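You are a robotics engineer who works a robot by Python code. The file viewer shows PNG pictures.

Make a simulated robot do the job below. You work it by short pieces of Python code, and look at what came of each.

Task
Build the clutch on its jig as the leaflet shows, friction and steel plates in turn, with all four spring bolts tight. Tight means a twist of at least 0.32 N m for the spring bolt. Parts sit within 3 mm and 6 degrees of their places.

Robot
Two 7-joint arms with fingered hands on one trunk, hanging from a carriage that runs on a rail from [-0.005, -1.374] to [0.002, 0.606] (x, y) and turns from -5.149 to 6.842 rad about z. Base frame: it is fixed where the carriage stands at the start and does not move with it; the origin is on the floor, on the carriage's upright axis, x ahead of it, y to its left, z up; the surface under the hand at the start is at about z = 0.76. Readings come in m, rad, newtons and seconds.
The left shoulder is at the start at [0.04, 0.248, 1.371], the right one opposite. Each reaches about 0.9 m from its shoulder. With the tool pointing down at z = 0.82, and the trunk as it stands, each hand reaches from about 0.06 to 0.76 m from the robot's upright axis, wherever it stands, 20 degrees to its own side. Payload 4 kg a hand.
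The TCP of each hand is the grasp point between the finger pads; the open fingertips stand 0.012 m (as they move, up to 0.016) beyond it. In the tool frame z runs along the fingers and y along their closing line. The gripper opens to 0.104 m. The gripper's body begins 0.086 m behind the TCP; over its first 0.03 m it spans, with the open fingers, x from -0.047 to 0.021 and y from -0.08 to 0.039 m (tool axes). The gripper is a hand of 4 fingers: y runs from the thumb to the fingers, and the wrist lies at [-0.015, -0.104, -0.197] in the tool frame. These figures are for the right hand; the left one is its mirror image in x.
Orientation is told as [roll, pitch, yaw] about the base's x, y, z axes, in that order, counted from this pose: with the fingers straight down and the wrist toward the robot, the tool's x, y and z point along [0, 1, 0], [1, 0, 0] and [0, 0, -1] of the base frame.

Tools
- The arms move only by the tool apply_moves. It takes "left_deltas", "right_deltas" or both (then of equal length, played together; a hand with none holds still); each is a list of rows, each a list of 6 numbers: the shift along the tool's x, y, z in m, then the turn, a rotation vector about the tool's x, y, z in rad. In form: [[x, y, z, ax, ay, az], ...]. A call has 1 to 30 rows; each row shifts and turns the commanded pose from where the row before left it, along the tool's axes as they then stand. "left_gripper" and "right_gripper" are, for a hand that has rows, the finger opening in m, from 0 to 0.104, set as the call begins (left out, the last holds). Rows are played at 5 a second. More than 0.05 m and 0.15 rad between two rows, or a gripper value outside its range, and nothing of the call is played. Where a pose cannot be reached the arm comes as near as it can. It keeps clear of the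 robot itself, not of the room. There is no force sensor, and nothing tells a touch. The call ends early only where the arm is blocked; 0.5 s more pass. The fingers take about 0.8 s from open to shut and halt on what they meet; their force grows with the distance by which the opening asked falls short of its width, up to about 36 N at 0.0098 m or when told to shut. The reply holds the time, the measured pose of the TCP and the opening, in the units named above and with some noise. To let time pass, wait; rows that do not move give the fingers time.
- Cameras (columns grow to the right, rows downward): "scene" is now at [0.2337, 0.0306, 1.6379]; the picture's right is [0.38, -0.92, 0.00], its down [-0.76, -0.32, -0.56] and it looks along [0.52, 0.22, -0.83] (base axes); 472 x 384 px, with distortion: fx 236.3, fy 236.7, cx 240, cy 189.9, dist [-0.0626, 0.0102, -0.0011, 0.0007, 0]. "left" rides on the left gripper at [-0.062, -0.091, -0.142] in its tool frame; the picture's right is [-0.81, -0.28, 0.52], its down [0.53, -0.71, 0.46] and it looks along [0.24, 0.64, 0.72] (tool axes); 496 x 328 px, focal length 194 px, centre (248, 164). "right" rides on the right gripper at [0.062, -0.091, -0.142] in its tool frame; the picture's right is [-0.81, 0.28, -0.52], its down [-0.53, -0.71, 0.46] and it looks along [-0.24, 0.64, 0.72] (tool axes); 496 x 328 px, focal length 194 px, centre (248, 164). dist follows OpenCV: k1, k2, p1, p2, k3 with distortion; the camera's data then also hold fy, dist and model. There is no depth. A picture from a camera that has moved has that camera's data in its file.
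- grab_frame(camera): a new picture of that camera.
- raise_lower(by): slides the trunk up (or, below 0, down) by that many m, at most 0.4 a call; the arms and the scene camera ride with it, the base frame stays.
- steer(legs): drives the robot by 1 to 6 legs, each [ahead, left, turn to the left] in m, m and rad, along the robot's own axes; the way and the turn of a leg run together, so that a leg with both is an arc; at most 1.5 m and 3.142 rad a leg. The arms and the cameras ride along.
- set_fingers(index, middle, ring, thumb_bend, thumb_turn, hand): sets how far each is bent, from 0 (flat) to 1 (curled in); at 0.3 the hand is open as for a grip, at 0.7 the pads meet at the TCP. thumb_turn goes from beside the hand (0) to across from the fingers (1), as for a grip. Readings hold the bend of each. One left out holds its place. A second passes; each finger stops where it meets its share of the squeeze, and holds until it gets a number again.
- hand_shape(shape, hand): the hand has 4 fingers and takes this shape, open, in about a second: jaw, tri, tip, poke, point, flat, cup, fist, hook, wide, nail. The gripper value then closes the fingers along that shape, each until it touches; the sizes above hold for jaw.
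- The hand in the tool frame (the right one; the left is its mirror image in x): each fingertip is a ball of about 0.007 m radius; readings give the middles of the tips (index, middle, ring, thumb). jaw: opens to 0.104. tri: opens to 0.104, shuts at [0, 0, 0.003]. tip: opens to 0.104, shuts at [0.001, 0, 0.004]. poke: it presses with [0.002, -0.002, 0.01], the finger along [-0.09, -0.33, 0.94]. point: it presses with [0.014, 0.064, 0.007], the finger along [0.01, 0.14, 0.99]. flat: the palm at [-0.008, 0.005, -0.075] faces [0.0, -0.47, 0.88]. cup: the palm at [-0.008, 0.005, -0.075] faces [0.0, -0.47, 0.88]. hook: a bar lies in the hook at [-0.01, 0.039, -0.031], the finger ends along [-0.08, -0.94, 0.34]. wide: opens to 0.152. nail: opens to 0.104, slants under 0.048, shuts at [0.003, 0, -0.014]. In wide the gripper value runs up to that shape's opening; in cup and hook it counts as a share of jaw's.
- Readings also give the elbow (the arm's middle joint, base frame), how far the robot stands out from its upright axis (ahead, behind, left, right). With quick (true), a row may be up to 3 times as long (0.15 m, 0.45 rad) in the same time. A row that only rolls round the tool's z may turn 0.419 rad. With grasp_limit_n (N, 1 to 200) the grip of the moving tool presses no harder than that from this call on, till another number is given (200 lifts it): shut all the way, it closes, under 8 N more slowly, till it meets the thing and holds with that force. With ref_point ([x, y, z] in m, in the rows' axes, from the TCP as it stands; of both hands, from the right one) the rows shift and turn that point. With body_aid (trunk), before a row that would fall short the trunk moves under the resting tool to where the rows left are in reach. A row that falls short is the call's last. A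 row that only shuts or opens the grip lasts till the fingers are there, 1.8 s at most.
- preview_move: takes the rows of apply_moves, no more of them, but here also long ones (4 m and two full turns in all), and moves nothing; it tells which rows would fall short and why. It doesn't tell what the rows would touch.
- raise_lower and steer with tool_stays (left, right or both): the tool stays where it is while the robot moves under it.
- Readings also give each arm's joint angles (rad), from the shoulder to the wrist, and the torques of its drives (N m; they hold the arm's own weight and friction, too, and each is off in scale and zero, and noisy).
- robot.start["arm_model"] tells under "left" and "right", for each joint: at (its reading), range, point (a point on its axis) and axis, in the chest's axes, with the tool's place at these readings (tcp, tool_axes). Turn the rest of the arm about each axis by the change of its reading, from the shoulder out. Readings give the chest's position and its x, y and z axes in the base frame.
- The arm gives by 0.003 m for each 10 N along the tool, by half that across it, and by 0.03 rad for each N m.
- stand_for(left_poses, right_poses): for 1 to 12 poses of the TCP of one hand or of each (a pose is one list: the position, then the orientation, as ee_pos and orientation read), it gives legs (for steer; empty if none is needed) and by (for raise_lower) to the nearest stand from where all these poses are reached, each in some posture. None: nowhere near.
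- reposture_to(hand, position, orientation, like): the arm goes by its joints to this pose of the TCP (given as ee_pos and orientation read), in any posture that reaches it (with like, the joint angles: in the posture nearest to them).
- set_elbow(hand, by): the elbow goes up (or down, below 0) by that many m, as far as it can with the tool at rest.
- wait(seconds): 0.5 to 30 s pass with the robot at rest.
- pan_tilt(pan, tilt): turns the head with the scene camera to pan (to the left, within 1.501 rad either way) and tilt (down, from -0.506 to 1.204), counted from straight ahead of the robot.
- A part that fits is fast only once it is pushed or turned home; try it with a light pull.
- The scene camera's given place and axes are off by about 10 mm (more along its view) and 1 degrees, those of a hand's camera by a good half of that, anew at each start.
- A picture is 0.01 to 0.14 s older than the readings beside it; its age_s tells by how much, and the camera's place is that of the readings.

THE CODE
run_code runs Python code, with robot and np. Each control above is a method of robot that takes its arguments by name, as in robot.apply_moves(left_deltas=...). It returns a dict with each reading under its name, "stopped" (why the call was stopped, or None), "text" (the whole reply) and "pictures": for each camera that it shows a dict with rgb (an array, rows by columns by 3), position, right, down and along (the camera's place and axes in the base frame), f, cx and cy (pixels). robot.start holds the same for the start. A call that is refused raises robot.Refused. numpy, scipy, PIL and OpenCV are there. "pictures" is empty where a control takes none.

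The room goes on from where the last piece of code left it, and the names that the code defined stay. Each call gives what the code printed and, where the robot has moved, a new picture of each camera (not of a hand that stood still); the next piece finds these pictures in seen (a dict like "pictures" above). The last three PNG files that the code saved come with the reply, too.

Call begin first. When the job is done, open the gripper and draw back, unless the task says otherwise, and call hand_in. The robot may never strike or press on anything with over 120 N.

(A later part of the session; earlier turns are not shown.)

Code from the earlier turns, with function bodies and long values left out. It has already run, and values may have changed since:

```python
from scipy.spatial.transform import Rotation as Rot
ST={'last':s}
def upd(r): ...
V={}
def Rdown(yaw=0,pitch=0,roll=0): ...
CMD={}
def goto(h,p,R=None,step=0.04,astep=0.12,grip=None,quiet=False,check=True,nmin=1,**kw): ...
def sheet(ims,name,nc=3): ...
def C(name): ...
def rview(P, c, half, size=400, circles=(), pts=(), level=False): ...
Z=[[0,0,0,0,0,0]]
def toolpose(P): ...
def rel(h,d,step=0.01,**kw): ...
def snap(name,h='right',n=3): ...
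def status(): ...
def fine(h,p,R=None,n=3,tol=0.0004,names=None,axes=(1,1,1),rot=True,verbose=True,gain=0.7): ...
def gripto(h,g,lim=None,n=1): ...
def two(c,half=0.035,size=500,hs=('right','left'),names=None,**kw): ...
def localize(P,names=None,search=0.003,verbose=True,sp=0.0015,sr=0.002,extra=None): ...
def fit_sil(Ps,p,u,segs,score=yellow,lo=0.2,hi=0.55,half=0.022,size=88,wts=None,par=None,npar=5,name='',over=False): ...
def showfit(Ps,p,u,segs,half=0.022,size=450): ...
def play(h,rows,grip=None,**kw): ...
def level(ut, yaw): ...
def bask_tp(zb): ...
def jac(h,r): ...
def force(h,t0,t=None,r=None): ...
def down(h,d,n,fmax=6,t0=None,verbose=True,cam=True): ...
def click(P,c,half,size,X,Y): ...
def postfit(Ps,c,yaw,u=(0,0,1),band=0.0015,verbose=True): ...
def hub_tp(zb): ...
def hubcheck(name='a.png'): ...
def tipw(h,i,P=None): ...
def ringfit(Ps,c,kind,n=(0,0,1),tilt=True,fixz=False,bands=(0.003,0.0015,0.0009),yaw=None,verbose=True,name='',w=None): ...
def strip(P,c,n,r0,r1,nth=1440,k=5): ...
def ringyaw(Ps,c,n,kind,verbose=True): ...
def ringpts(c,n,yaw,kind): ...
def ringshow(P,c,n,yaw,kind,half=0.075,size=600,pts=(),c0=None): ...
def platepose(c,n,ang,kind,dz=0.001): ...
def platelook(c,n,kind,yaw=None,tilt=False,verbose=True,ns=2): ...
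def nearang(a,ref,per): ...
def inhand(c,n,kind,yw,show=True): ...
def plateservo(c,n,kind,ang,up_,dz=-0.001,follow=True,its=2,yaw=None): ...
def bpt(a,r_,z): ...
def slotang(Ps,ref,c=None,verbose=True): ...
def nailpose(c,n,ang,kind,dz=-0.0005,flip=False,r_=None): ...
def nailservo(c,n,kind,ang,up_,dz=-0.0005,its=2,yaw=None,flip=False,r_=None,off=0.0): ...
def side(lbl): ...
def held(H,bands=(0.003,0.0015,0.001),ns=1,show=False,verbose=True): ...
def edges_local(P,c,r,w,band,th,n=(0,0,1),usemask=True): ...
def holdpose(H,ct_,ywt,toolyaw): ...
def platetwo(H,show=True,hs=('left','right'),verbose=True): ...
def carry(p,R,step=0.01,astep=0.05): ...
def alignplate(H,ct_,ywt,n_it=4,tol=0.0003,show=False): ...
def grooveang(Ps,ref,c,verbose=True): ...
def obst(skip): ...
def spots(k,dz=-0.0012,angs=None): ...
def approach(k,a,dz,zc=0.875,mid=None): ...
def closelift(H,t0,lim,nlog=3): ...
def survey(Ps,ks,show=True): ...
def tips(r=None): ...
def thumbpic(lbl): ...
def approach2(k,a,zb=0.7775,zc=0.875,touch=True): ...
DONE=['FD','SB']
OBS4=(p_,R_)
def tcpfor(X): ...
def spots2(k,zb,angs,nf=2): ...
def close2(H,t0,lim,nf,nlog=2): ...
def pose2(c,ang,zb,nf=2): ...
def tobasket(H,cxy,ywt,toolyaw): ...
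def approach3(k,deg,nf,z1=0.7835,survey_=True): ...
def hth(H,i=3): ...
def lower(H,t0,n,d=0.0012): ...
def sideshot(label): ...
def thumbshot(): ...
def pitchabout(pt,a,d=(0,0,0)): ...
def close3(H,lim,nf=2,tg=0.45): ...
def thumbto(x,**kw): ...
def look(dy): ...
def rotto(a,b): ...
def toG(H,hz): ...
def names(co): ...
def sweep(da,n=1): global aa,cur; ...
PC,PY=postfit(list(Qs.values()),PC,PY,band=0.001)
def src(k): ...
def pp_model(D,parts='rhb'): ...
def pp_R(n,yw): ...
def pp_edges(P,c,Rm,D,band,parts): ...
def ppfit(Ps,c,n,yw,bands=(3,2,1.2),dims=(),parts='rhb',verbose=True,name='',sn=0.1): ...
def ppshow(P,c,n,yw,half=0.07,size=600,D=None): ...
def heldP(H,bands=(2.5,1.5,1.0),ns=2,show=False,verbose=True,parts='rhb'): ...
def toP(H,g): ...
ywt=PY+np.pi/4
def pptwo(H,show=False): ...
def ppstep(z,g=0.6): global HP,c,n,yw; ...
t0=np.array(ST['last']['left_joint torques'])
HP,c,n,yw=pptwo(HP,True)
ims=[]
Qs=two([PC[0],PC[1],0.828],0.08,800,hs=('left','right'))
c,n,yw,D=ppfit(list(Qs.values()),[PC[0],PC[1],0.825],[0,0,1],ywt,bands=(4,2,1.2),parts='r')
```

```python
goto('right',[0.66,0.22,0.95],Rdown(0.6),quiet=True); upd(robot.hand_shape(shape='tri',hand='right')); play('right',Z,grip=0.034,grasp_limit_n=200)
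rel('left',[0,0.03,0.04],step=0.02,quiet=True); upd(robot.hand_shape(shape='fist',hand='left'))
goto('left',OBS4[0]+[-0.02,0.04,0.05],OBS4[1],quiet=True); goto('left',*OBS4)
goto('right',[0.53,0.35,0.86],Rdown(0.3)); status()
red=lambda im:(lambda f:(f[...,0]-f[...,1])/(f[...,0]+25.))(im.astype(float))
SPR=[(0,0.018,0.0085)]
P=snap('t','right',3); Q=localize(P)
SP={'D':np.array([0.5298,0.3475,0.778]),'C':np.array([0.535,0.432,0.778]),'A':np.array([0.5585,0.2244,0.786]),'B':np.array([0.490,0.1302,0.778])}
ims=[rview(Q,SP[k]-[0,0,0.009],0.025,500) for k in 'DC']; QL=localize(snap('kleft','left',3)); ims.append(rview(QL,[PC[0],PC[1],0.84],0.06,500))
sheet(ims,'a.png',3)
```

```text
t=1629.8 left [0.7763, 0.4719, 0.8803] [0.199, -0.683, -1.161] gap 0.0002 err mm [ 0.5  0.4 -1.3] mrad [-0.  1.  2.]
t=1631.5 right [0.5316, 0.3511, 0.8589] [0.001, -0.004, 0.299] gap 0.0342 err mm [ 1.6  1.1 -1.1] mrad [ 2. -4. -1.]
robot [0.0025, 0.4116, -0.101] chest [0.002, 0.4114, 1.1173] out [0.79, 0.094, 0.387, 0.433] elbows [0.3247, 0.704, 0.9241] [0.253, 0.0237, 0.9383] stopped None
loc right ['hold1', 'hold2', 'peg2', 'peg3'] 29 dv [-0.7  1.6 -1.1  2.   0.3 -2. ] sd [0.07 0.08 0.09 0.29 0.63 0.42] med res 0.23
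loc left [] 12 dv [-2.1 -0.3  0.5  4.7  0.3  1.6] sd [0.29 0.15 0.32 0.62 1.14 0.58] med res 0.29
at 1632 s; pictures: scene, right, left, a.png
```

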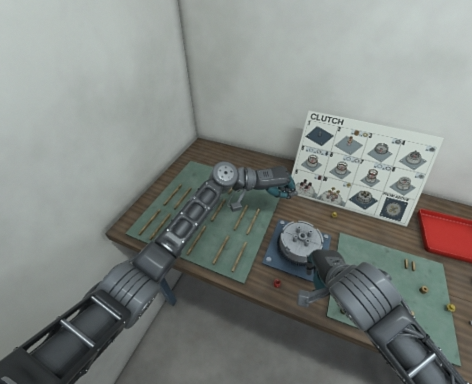

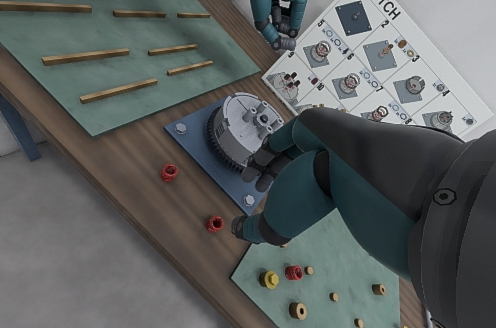

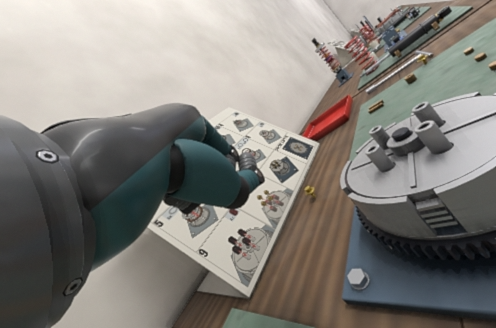

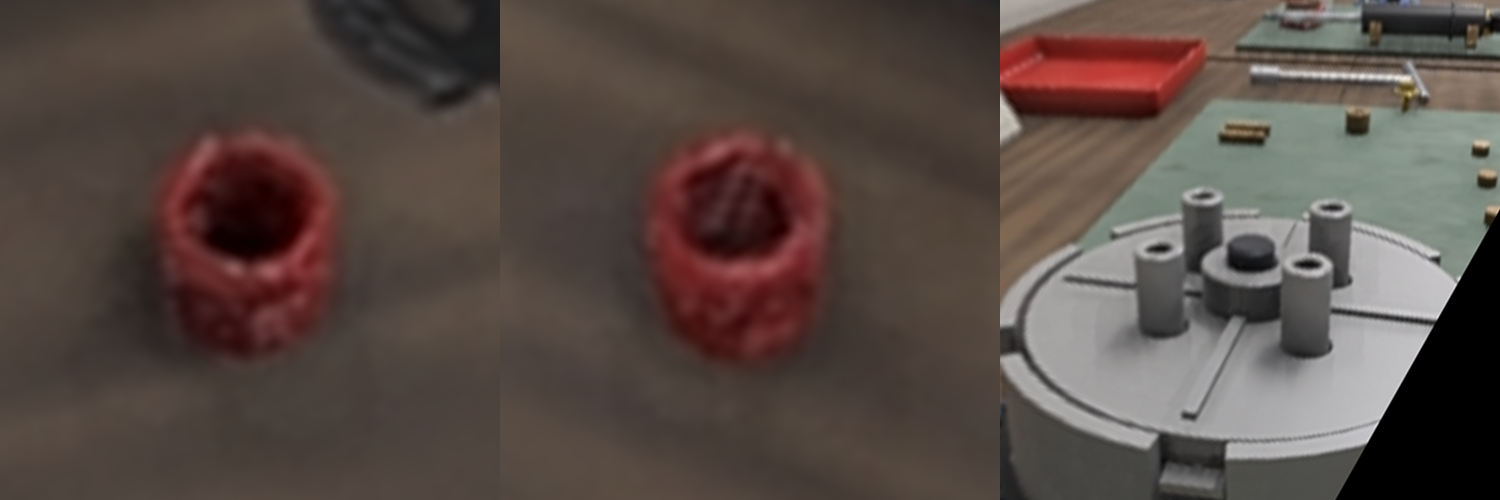

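```python
SPR=[(0,0.018,0.0088)]
def sprfit(Qs,c,name=''):
    c=np.array(c,float)
    return fit_sil(Qs,c,[0,0,-1],SPR,score=red,lo=0.17,hi=0.33,half=0.028,size=100,par=lambda x:(c+[x[0]*0.001,x[1]*0.001,0],np.array([0,0,-1.])),npar=2,name=name)[0]
ims=[]
for k in 'DC':
    SP[k]=sprfit([Q],SP[k],k); ims+=showfit([Q],SP[k],[0,0,-1],SPR,0.028)
PC,PY=postfit([QL,Q],PC,PY)
def post(k,z=None):
    a=PY+np.pi/4+k*np.pi/2; return np.array([PC[0]+0.024*np.cos(a),PC[1]+0.024*np.sin(a),PC[2] if z is None else z])
print([post(k).round(4) for k in range(4)])
GS=np.array([0,0.0003,0.004])
def above(c,yaw,depth=0.005):
    R=Rdown(yaw); return np.array(c)-[0,0,depth]-R@GS,R
p,R=above(SP['D'],0.3); goto('right',p+[0,0,0.025],R,step=0.015,quiet=True); P=fine('right',p+[0,0,0.025],R,n=2); Q=C(P); SP['D']=sprfit([Q],SP['D'],'D'); ims+=showfit([Q],SP['D'],[0,0,-1],SPR,0.028)
p,R=above(SP['D'],0.3); rel('right',p+[0,0,0.001]-toolpose(P)[0],step=0.006,quiet=True); P=fine('right',p,R,n=2)
ims.append(rview(C(P),SP['D'],0.028,450)); sheet(ims,'a.png',4); print(ST['last']['right_fingertips'])
```

```text
D p [0.5304 0.3476 0.778 ] u [ 0.  0. -1.] from down deg 0.0 az 0.0 cost 11.9
C p [0.5347 0.4331 0.778 ] u [ 0.  0. -1.] from down deg 0.0 az 0.0 cost 6.8
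posts [0, 0, 1, 1] [0.6651 0.4032 0.8455] yaw deg -3.04 res 0.09
[array([0.683 , 0.4193, 0.8455]), array([0.6491, 0.4211, 0.8455]), array([0.6473, 0.3872, 0.8455]), array([0.6812, 0.3854, 0.8455])]
fine right [-1.   0.8  0.2] [-4. -0. -1.] lm6 -> [ 0.4 -0.2 -0.3] [-2.  1. -0.] lm7
D p [0.5307 0.3478 0.778 ] u [ 0.  0. -1.] from down deg 0.0 az 0.0 cost 12.2
fine right [-0.  -0.6 -0.8] [-3.  3. -0.] lm7 -> [-0.1 -0.4 -0.5] [-2.  4.  1.] lm8 -> [-0.2  0.1  0.4] [-2.  4.  1.] lm7
[[0.0092, 0.0251, 0.0041], [-0.0092, 0.0236, 0.0044], [-0.0252, -0.0072, -0.0555], [0.0001, -0.0252, 0.0035]]
at 1636 s; pictures: scene, right, a.png
```

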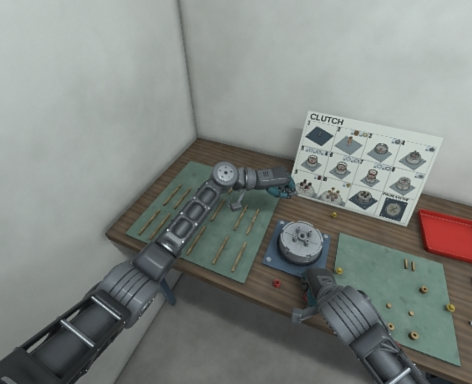

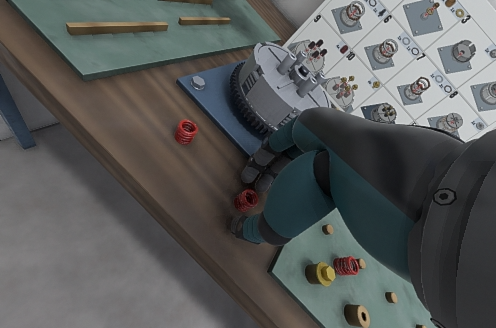

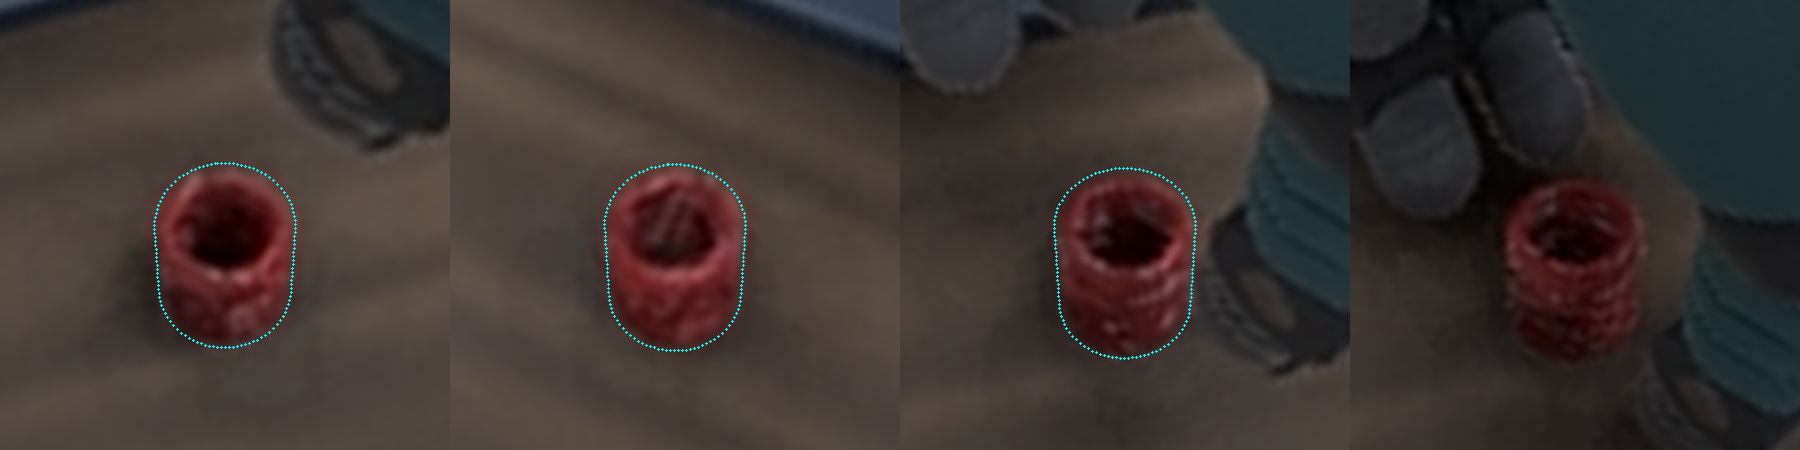

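```python
gripto('right',0.0,4,n=7)
rel('right',[0,0,0.02],step=0.005,quiet=True); rel('right',[0,0,0.09],step=0.02,quiet=True)
HS=dict(c=GS-np.array([0,0,0.005]),u=np.array([0,0,1.]))
def sprtwo(HS,show=True,fitu=True):
    Qs={h:localize(snap('k'+h,h,2),verbose=False) for h in ('right','left')}; q,Rq=toolpose(V['kright']); c=q+Rq@HS['c']; u=Rq@HS['u']
    Ps=list(Qs.values())
    c,u=fit_sil(Ps,c,u,SPR,score=red,lo=0.17,hi=0.33,half=0.028,size=100,over=True,name='spr')
    if show: ims.extend(showfit(Ps,c,u,SPR,0.028,500))
    return dict(c=Rq.T@(c-q),u=Rq.T@u),c,u,Qs
p,R=above(post(0)+[0,0,0.018+0.008],0.5)
goto('right',p+[0,0,0.02],R,step=0.025,quiet=True); goto('right',p,R,step=0.008,quiet=True)
ims=[]; HS,c,u,Qs=sprtwo(HS); print(HS, (c+0.018*u-post(0))*1000); sheet(ims,'a.png',2)
```

```text
t=1638.7 grip right 0.0 -> gap 0.0097 tips [[0.0096, 0.0122, 0.0039], [-0.0091, 0.0113, 0.0043], [-0.0248, -0.006, -0.0599], [-0.0004, -0.0143, 0.0037]]
spr p [0.6714 0.4241 0.8862] u [ 0.956 -0.021 -0.293] from down deg 72.9 az -1.3 cost 957.0
{'c': array([ 0.00929306, -0.00758099, -0.01638229]), 'u': array([-0.47904972,  0.82763758,  0.29245069])} [ 5.577454    4.45978216 35.38804506]
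at 1644 s; pictures: scene, right, a.png
```

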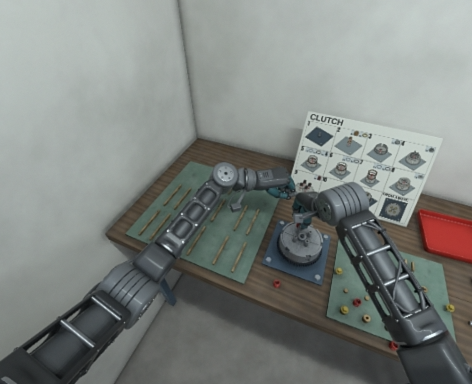

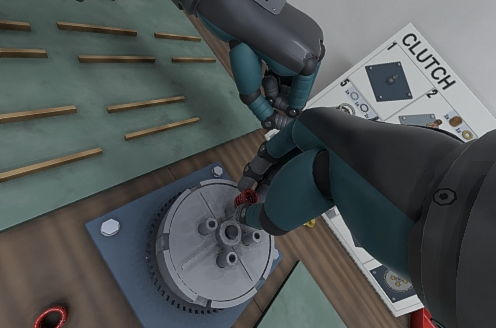

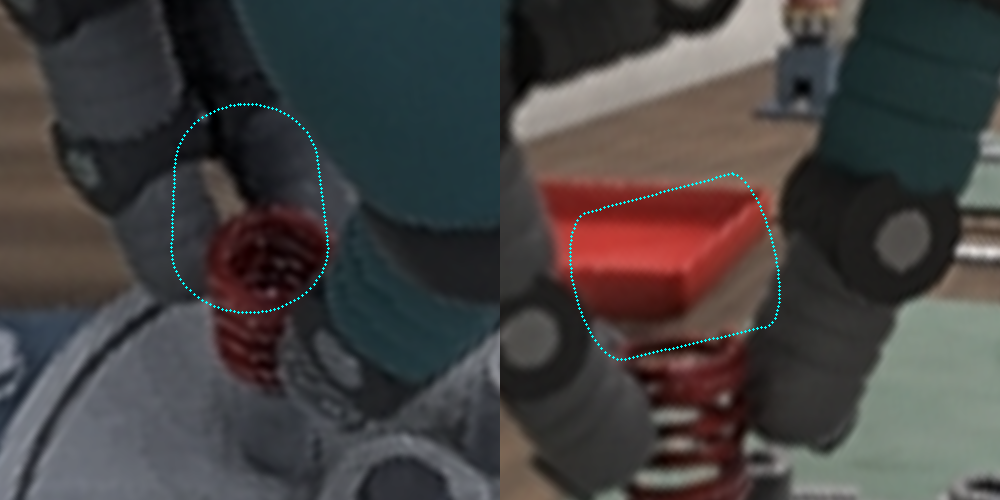

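```python
HS=dict(c=GS-np.array([0,0,0.005]),u=np.array([0,0,1.]))
q,Rq=toolpose(V['kright']); c=q+Rq@HS['c']; u=Rq@HS['u']
def sprshow(Qs,c,u,half=0.025,size=700,k=None):
    out=[]
    for P in Qs.values():
        out.append(rview(P,c+0.013*u,half,size,circles=[(c,0.0085,-u),(c+0.018*u,0.0085,-u)]+([] if k is None else [(post(k),0.0052)])))
    return out
sheet(sprshow(Qs,c,u,k=0),'a.png',2); print((c+0.018*u-post(0))*1000,u)
```

```text
[-0.28137645  0.59665937  7.26220749] [-0.00100113  0.00345299 -0.99999354]
at 1644 s; pictures: a.png
```

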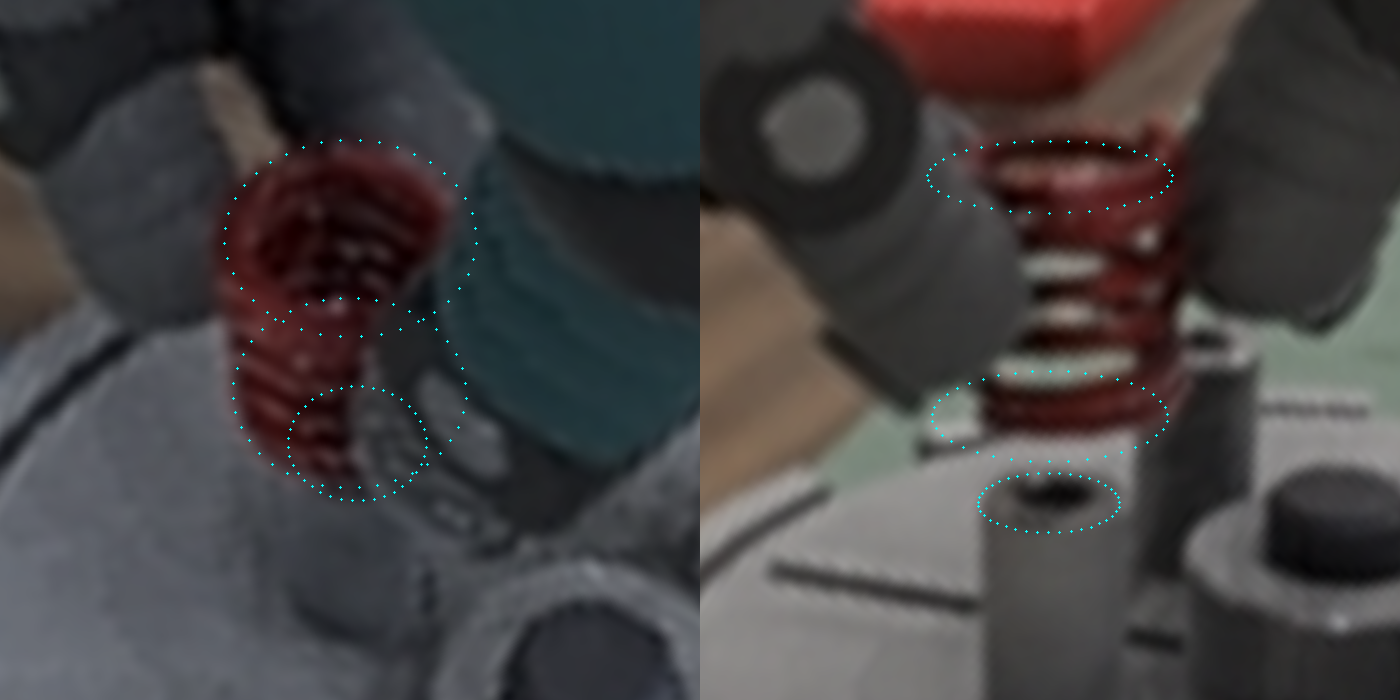

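```python
dd=np.array([-0.0014,0.0007,0.0018]); HS['c']=HS['c']+Rq.T@dd; print(HS['c']*1000)
def sprpose(HS,k,zb,yaw):
    R=Rdown(yaw); return post(k,zb)+[0,0,0.018]-R@HS['c'],R
p,R=sprpose(HS,0,PC[2]+0.0025,0.5); P=fine('right',p,R,n=4,tol=0.0003)
def sprlook(k):
    Qs={h:localize(snap('k'+h,h,3),verbose=False) for h in ('right','left')}; q,Rq=toolpose(V['kright']); c=q+Rq@HS['c']; u=Rq@HS['u']; print(((c+0.018*u-post(k))*1000).round(1)); return sprshow(Qs,c,u,k=k,size=600)
sheet(sprlook(0),'a.png',2)
```

```text
[ 1.29307064 -0.58979929 -2.79616969]
fine right [ 1.7 -1.3 -6.6] [-3. -1. -2.] lm9 -> [ 0.4 -1.9 -2.3] [-4. -1. -2.] lm10 -> [-0.2 -0.2 -1.2] [-4. -0. -2.] lm10 -> [ 0.5  0.3 -0.1] [-4. -1. -2.] lm9 -> [0.1 0.5 0.5] [-4. -1. -2.] lm9
[-0.1 -0.5  2. ]
at 1646 s; pictures: scene, right, a.png
```

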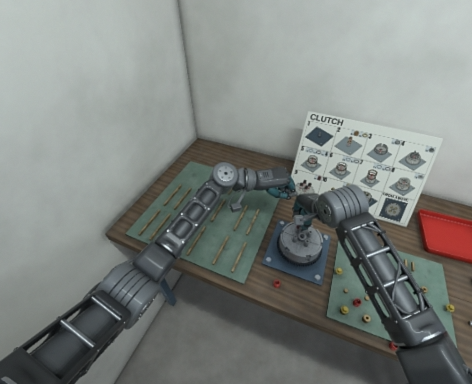

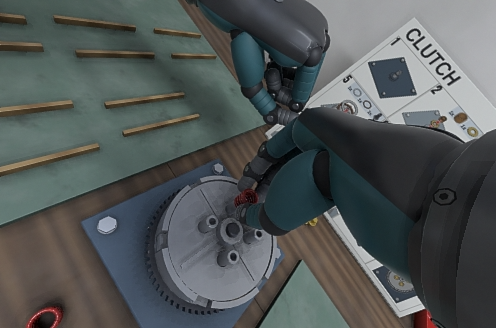

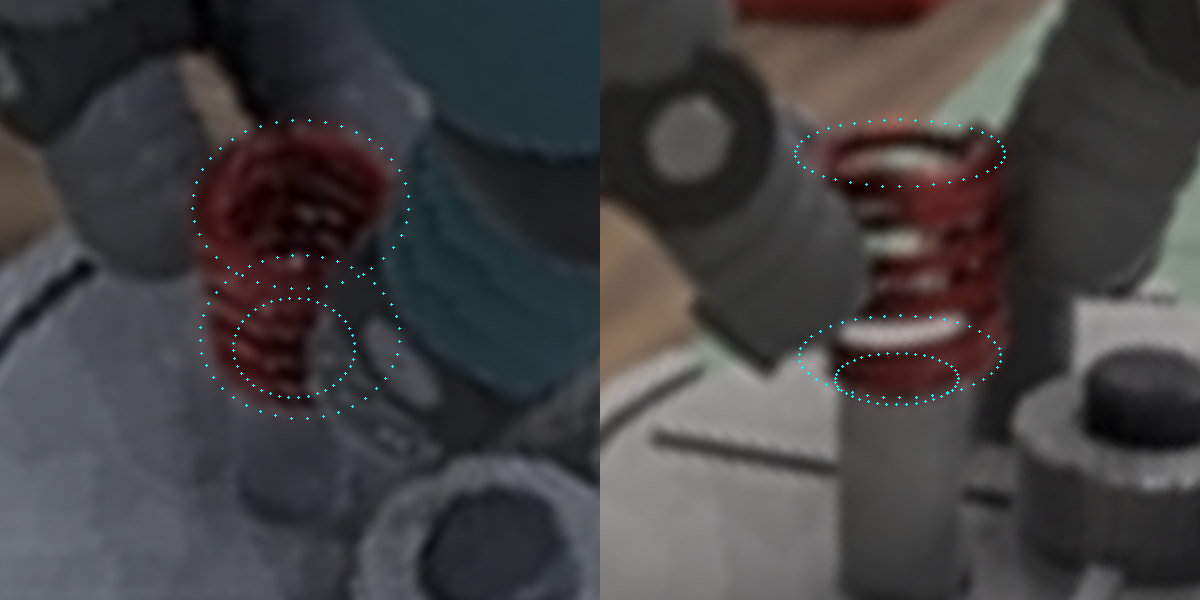

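```python
HS['c']=HS['c']+Rq.T@np.array([-0.0008,0,0])
rel('right',[0.0008,0.0003,-0.001],quiet=True); ims=sprlook(0)
ok,t0=down('right',[0,0,-0.0015],4,fmax=2.0)
ims+=sprlook(0); sheet(ims,'a.png',2)
```

```text
[-0.7 -0.1  2.2]
  cmd z 0.8609 at [0.6843 0.4182 0.8608] F [-0. -0. -0.]
  cmd z 0.8594 at [0.6842 0.4184 0.8599] F [-0.1  0.1 -0.1]
  cmd z 0.8579 at [0.6851 0.419  0.8578] F [-0.4  0.   0. ]
  cmd z 0.8564 at [0.6851 0.4187 0.8571] F [-0.4  0.6  0. ]
[ 0.2  0.3 -3.6]
at 1649 s; pictures: scene, right, a.png
```

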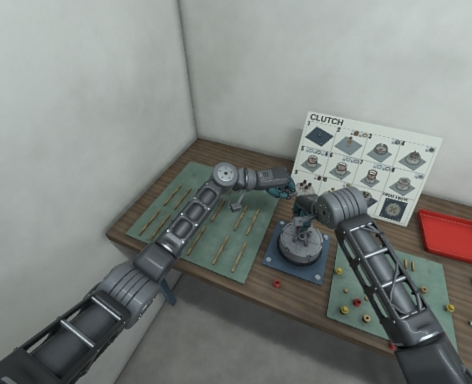

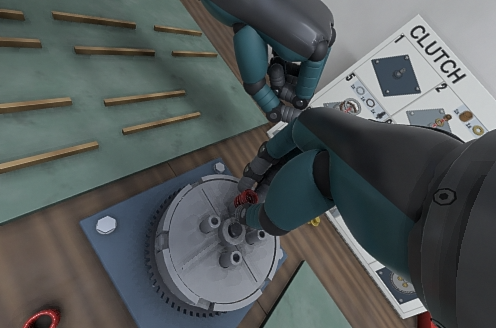

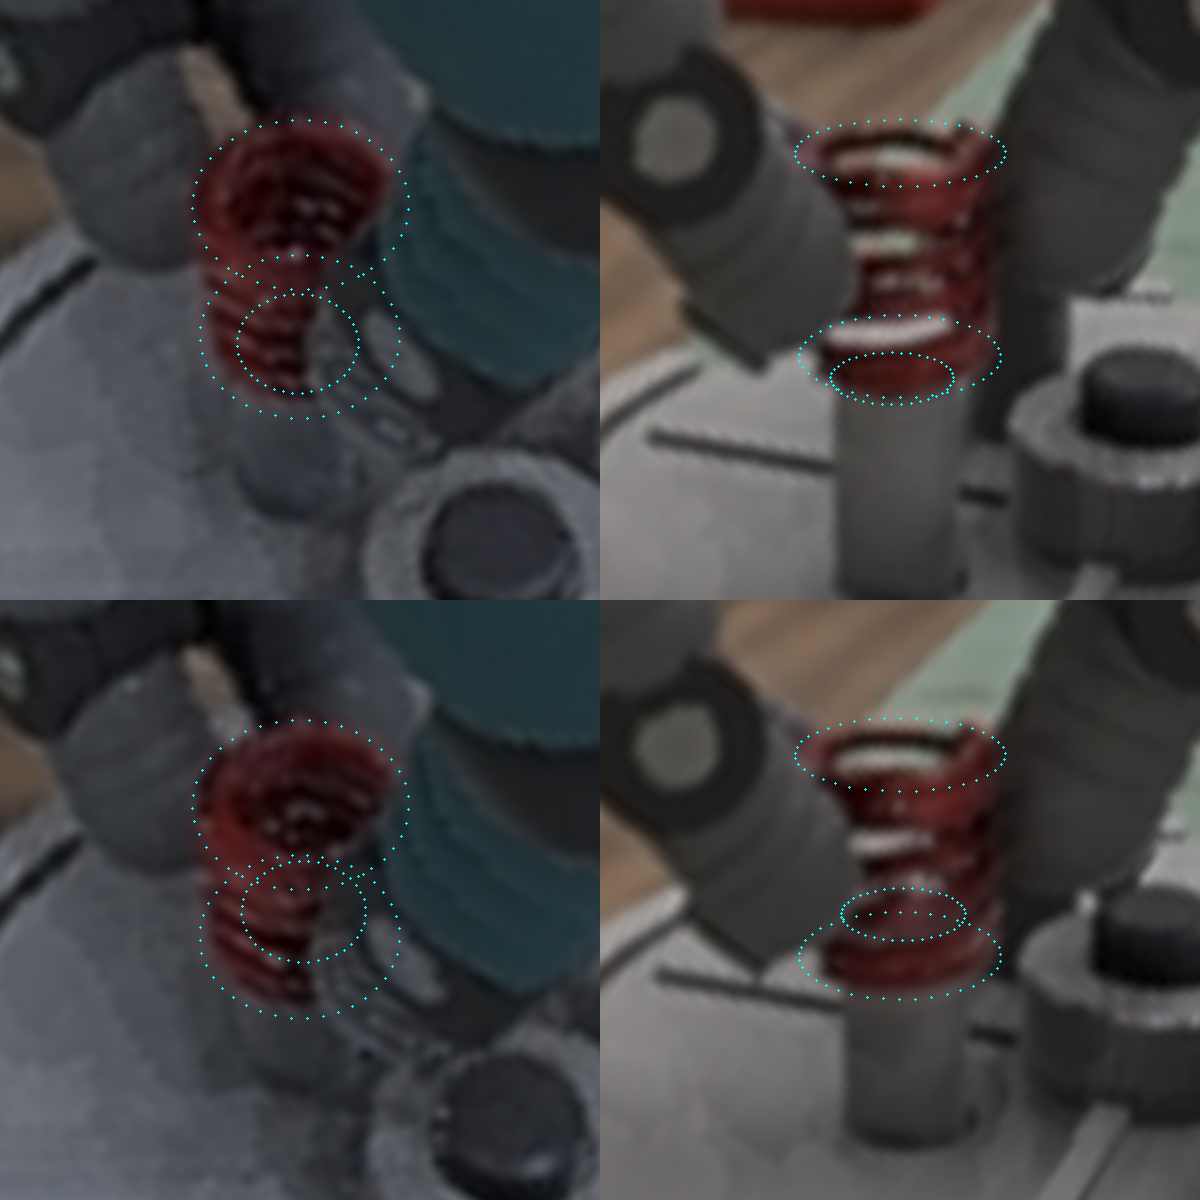

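```python
rel('right',[0,0,-0.0015],quiet=True)
play('right',Z*3,grip=0.028,grasp_limit_n=200); rel('right',[0,0,0.03],step=0.008,quiet=True)
ims=[]; Qs=two([PC[0],PC[1],0.838],0.05,700); sheet(ims,'a.png',2)
```

```text
at 1652 s; pictures: scene, right, a.png
```

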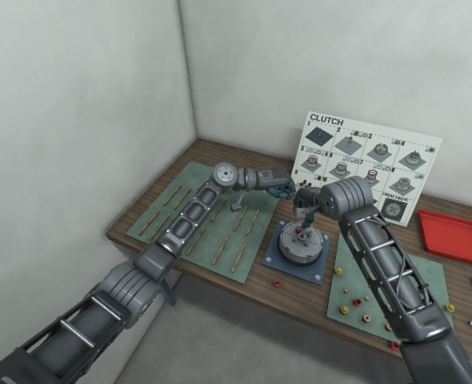

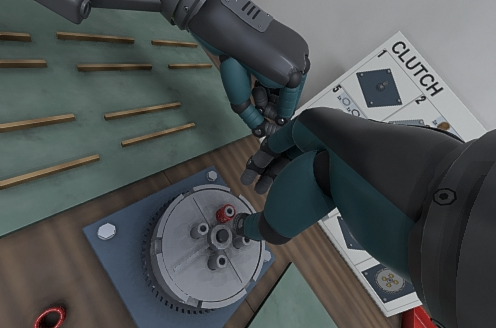

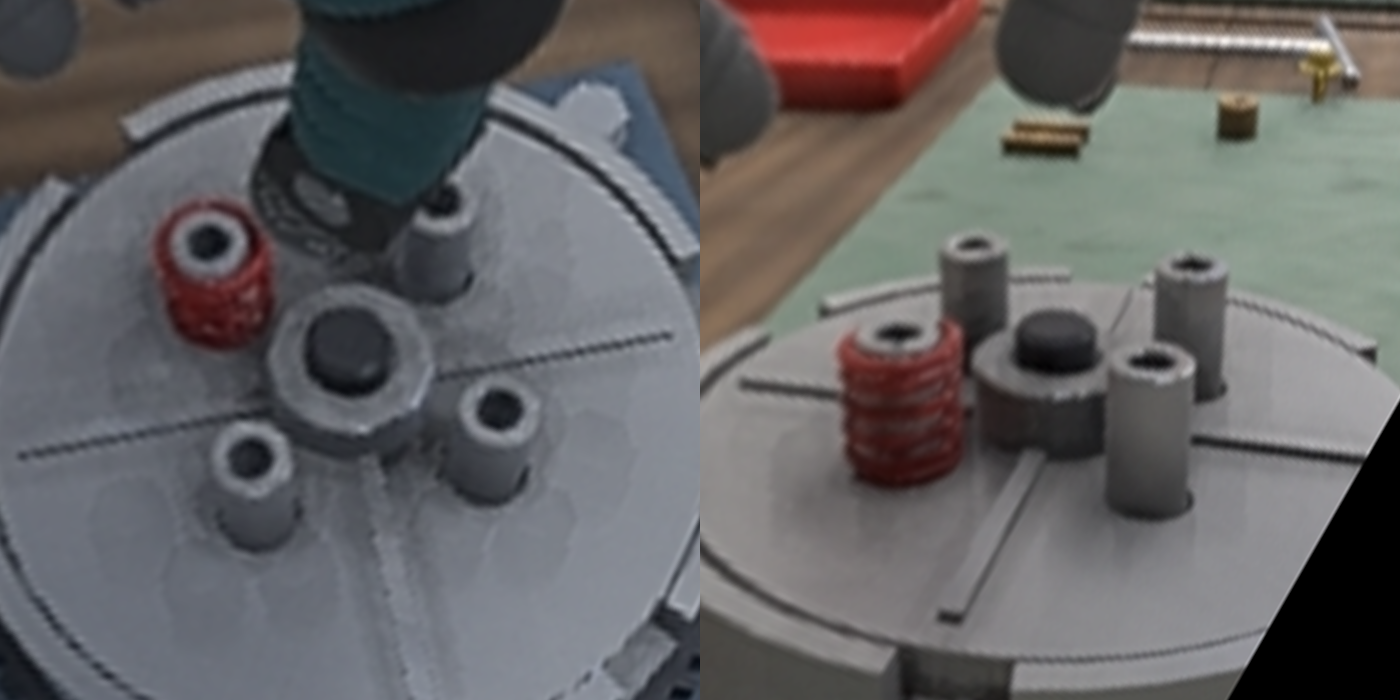

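```python
SPR=[(0,0.018,0.0084)]; print(HS['c']*1000); HS0=dict(HS)
def pickspr(k,yaw,zfly=0.89):
    p,R=above(SP[k],yaw); c0=CMD['right'][0]
    goto('right',[c0[0],c0[1],max(c0[2],zfly)],None,quiet=True,grip=0.032); goto('right',[p[0],p[1],zfly-0.01],R,quiet=True)
    goto('right',p+[0,0,0.028],R,step=0.015,quiet=True); P=fine('right',p+[0,0,0.028],R,n=2); Q=C(P); SP[k]=sprfit([Q],SP[k],k); ims.extend(showfit([Q],SP[k],[0,0,-1],SPR,0.028,600))
    p,R=above(SP[k],yaw); rel('right',p+[0,0,0.001]-toolpose(P)[0],step=0.006,quiet=True); P=fine('right',p,R,n=2)
    gripto('right',0.0,4,n=7); ims.append(rview(localize(snap('t','right',2),verbose=False),SP[k],0.028,600))
    rel('right',[0,0,0.02],step=0.005,quiet=True); rel('right',[0,0,zfly-CMD['right'][0][2]],step=0.02,quiet=True)
def overpost(k,yaw=0.5):
    p,R=sprpose(HS,k,PC[2]+0.003,yaw)
    goto('right',p+[0,0,0.022],R,step=0.025,quiet=True); goto('right',p+[0,0,0.004],R,step=0.008,quiet=True); fine('right',p,R,n=4,tol=0.0004)
ims=[]; pickspr('C',0.4); overpost(3); ims+=sprlook(3); sheet(ims,'a.png',2)
```

```text
[ 1.67759875 -1.29132441 -2.79536878]
fine right [0.8 0.1 1. ] [ 0. -3.  1.] lm8 -> [ 0.1 -0.8  0.3] [-0. -3.  1.] lm8 -> [-0.5 -0.7  0.4] [ 0. -3.  1.] lm8
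C p [0.5349 0.4331 0.778 ] u [ 0.  0. -1.] from down deg 0.0 az 0.0 cost 16.3
fine right [-0.6  0.1 -1.3] [ 1. -3.  1.] lm7 -> [-0.1  0.1 -1.5] [-0. -3.  1.] lm7 -> [ 0.4  0.5 -0.3] [-0. -2.  1.] lm7
t=1661.3 grip right 0.0 -> gap 0.0107 tips [[0.0082, 0.0111, 0.0037], [-0.0093, 0.0114, 0.0045], [-0.0245, -0.0064, -0.0619], [0.0006, -0.0141, 0.0035]]
fine right [-0.9 -0.5 -4.1] [-3. -0. -0.] lm9 -> [-0.2 -0.5 -1.2] [-3. -1. -2.] lm9 -> [ 0.4 -0.3 -0.2] [-3. -1. -3.] lm9
[-0.4  0.4  3.2]
at 1668 s; pictures: scene, right, a.png
```

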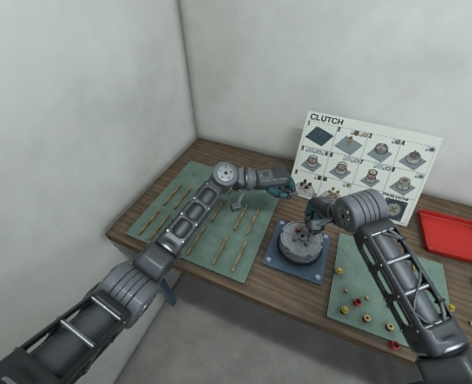

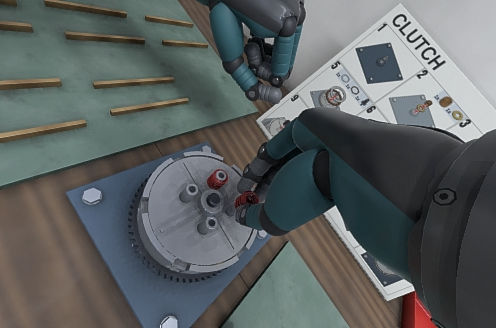

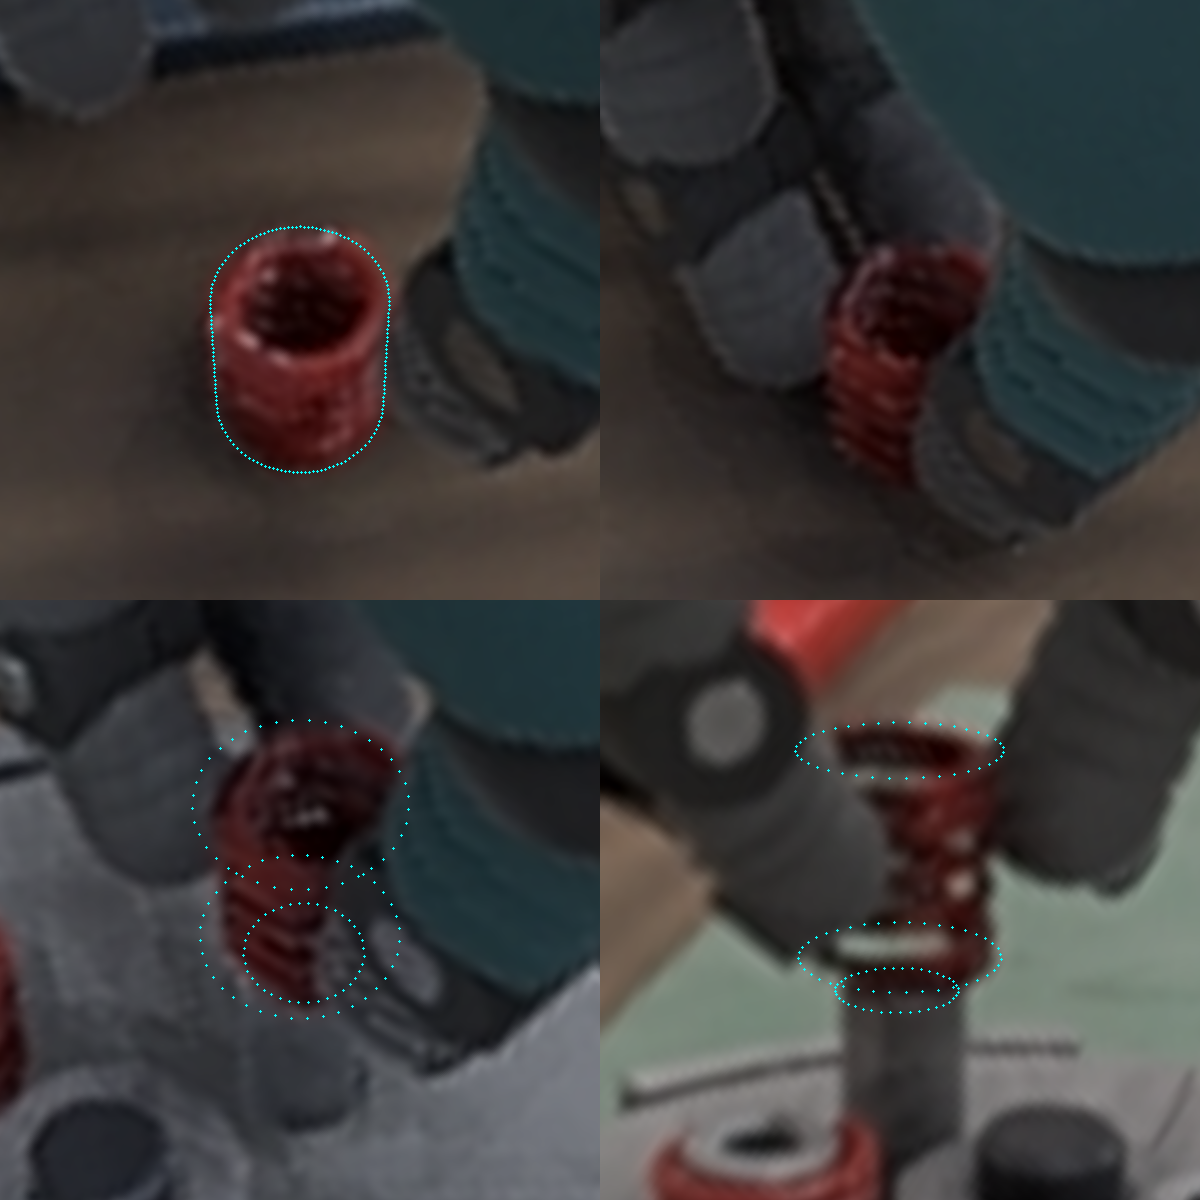

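```python
rel('right',[0.0002,0.0004,-0.0015],quiet=True)
ok,t0=down('right',[0,0,-0.0015],4,fmax=2.0)
ims=sprlook(3); sheet(ims,'a.png',2)
```

```text
cmd z 0.861 at [0.6824 0.3859 0.8618] F [-0. -0. -0.]
  cmd z 0.8595 at [0.6823 0.3857 0.8589] F [-0.1 -0.1  0.1]
  cmd z 0.858 at [0.6824 0.3857 0.858 ] F [-0.1  0.1  0.2]
  cmd z 0.8565 at [0.6823 0.3857 0.8565] F [ 0.4  0.1 -0.4]
[-0.8  1.3 -4.3]
at 1670 s; pictures: scene, right, a.png
```

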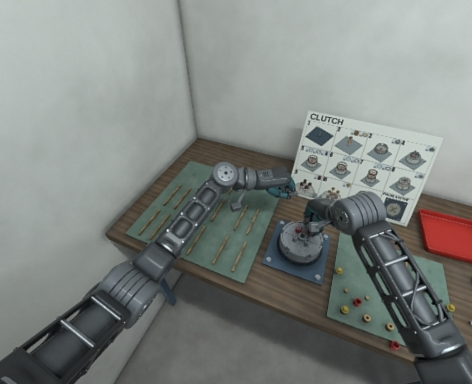

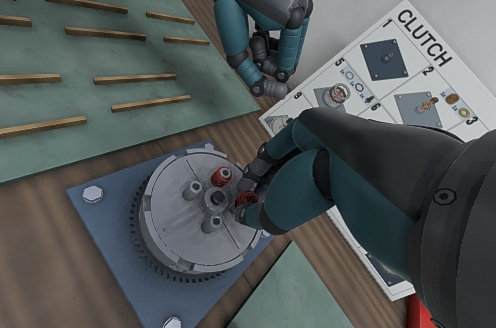

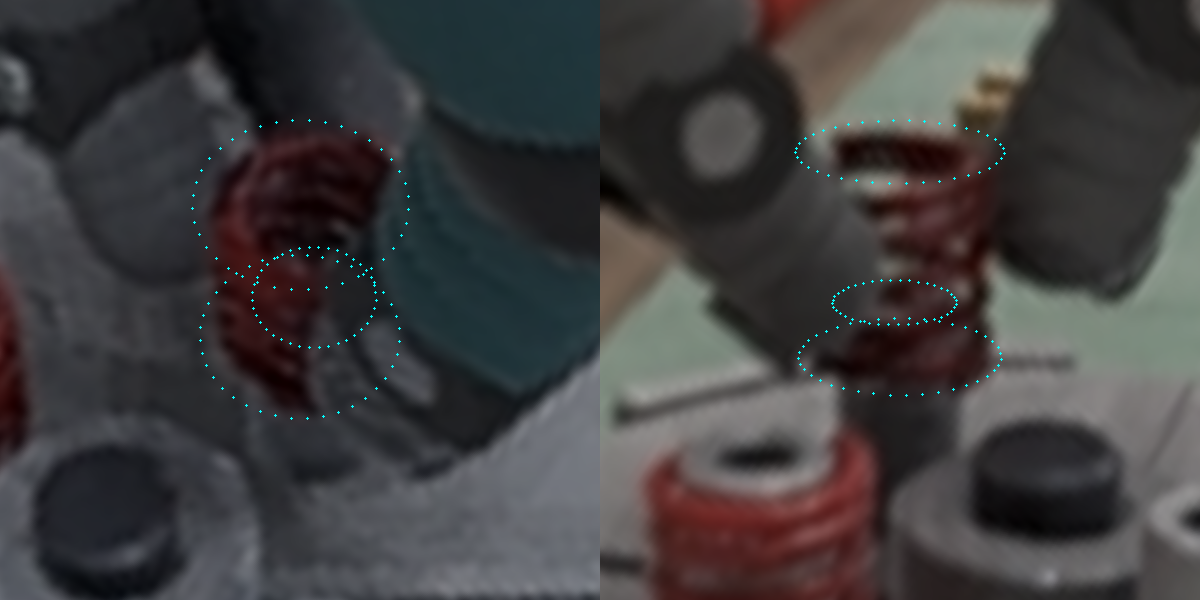

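```python
def dropspr():
    rel('right',[0,0,-0.001],quiet=True)
    play('right',Z*3,grip=0.028,grasp_limit_n=200); rel('right',[0,0,0.03],step=0.008,quiet=True)
    return two([PC[0],PC[1],0.838],0.05,600)
ims=[]; Qs=dropspr()
goto('right',[0.56,0.225,0.89],Rdown(0.3),quiet=True)
P=snap('t','right',3); Q=localize(P); ims.append(rview(Q,SP['A'],0.06,600)); ims.append(rview(Q,SP['B'],0.06,600)); sheet(ims,'a.png',2)
```

```text
loc right ['hold2', 'peg1', 'peg2', 'peg4'] 33 dv [-1.2  0.  -0.1 -0.7  0.1 -1.7] sd [0.11 0.09 0.11 0.33 0.66 0.38] med res 0.28
at 1675 s; pictures: scene, right, a.png
```

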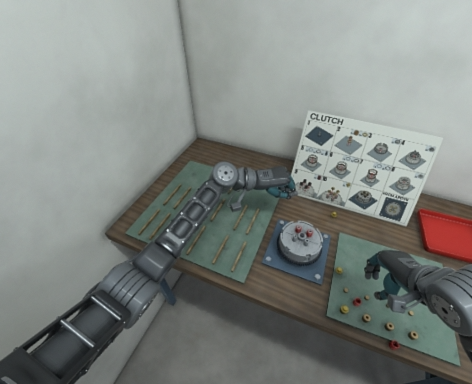

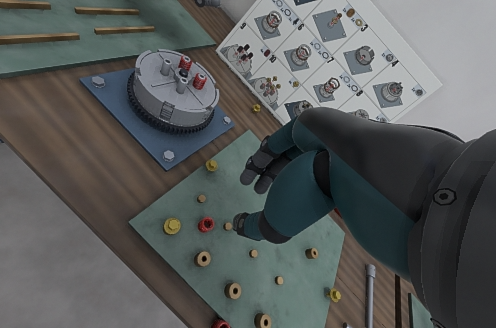

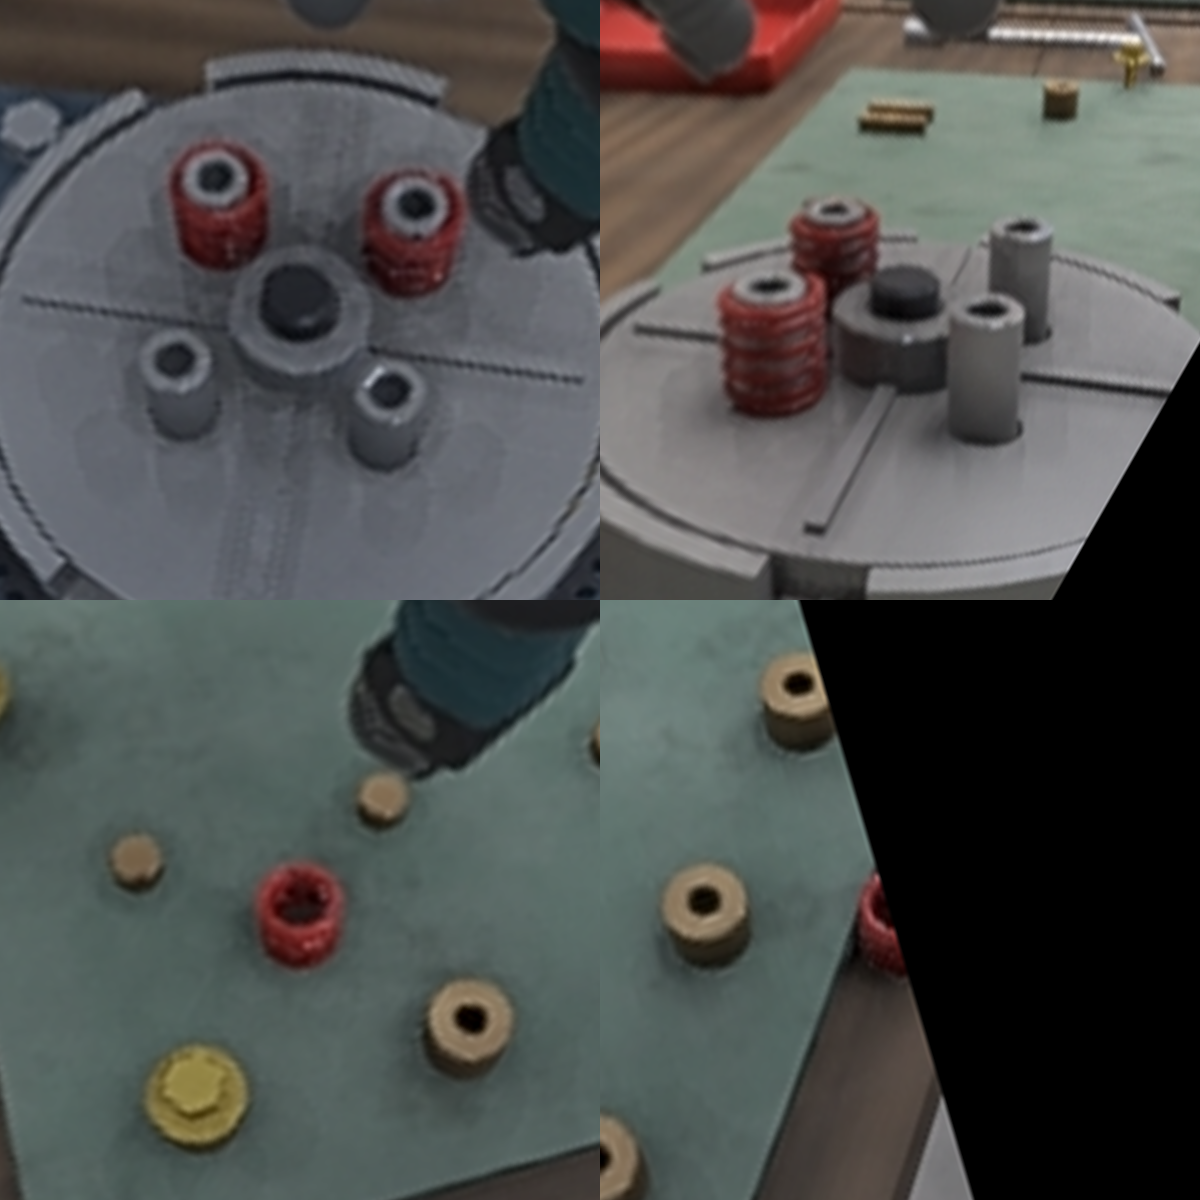

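```python
ims=[]; pickspr('A',0.0); overpost(2); ims+=sprlook(2); sheet(ims,'a.png',2)
```

```text
fine right [-0.3  0.1 -1.5] [-1. -4. -0.] lm12 -> [-0.1  0.  -0.5] [-1. -3. -1.] lm12 -> [-0.2  0.2  0.2] [-1. -3. -1.] lm12
A p [0.5588 0.224  0.786 ] u [ 0.  0. -1.] from down deg 0.0 az 0.0 cost 62.4
fine right [ 0.4 -0.7 -0.6] [-1. -3. -1.] lm10 -> [ 0.2 -0.3 -0.1] [-1. -2. -1.] lm11
t=1683.4 grip right 0.0 -> gap 0.0064 tips [[0.0088, 0.011, 0.004], [-0.0073, 0.0097, 0.0043], [-0.0254, -0.0049, -0.0628], [0.0003, -0.0139, 0.004]]
fine right [ 0.7 -1.  -4.7] [ 4. -1.  1.] lm11 -> [ 0.2 -0.1 -1.2] [ 4. -2.  1.] lm11 -> [ 0.1 -0.2 -0.9] [ 4. -2.  1.] lm11 -> [-0.2  0.6  0.1] [ 4. -2. -0.] lm11 -> [0.3 0.  0.4] [ 4. -2.  0.] lm11
[-0.3 -0.1  2.6]
at 1691 s; pictures: scene, right, a.png
```

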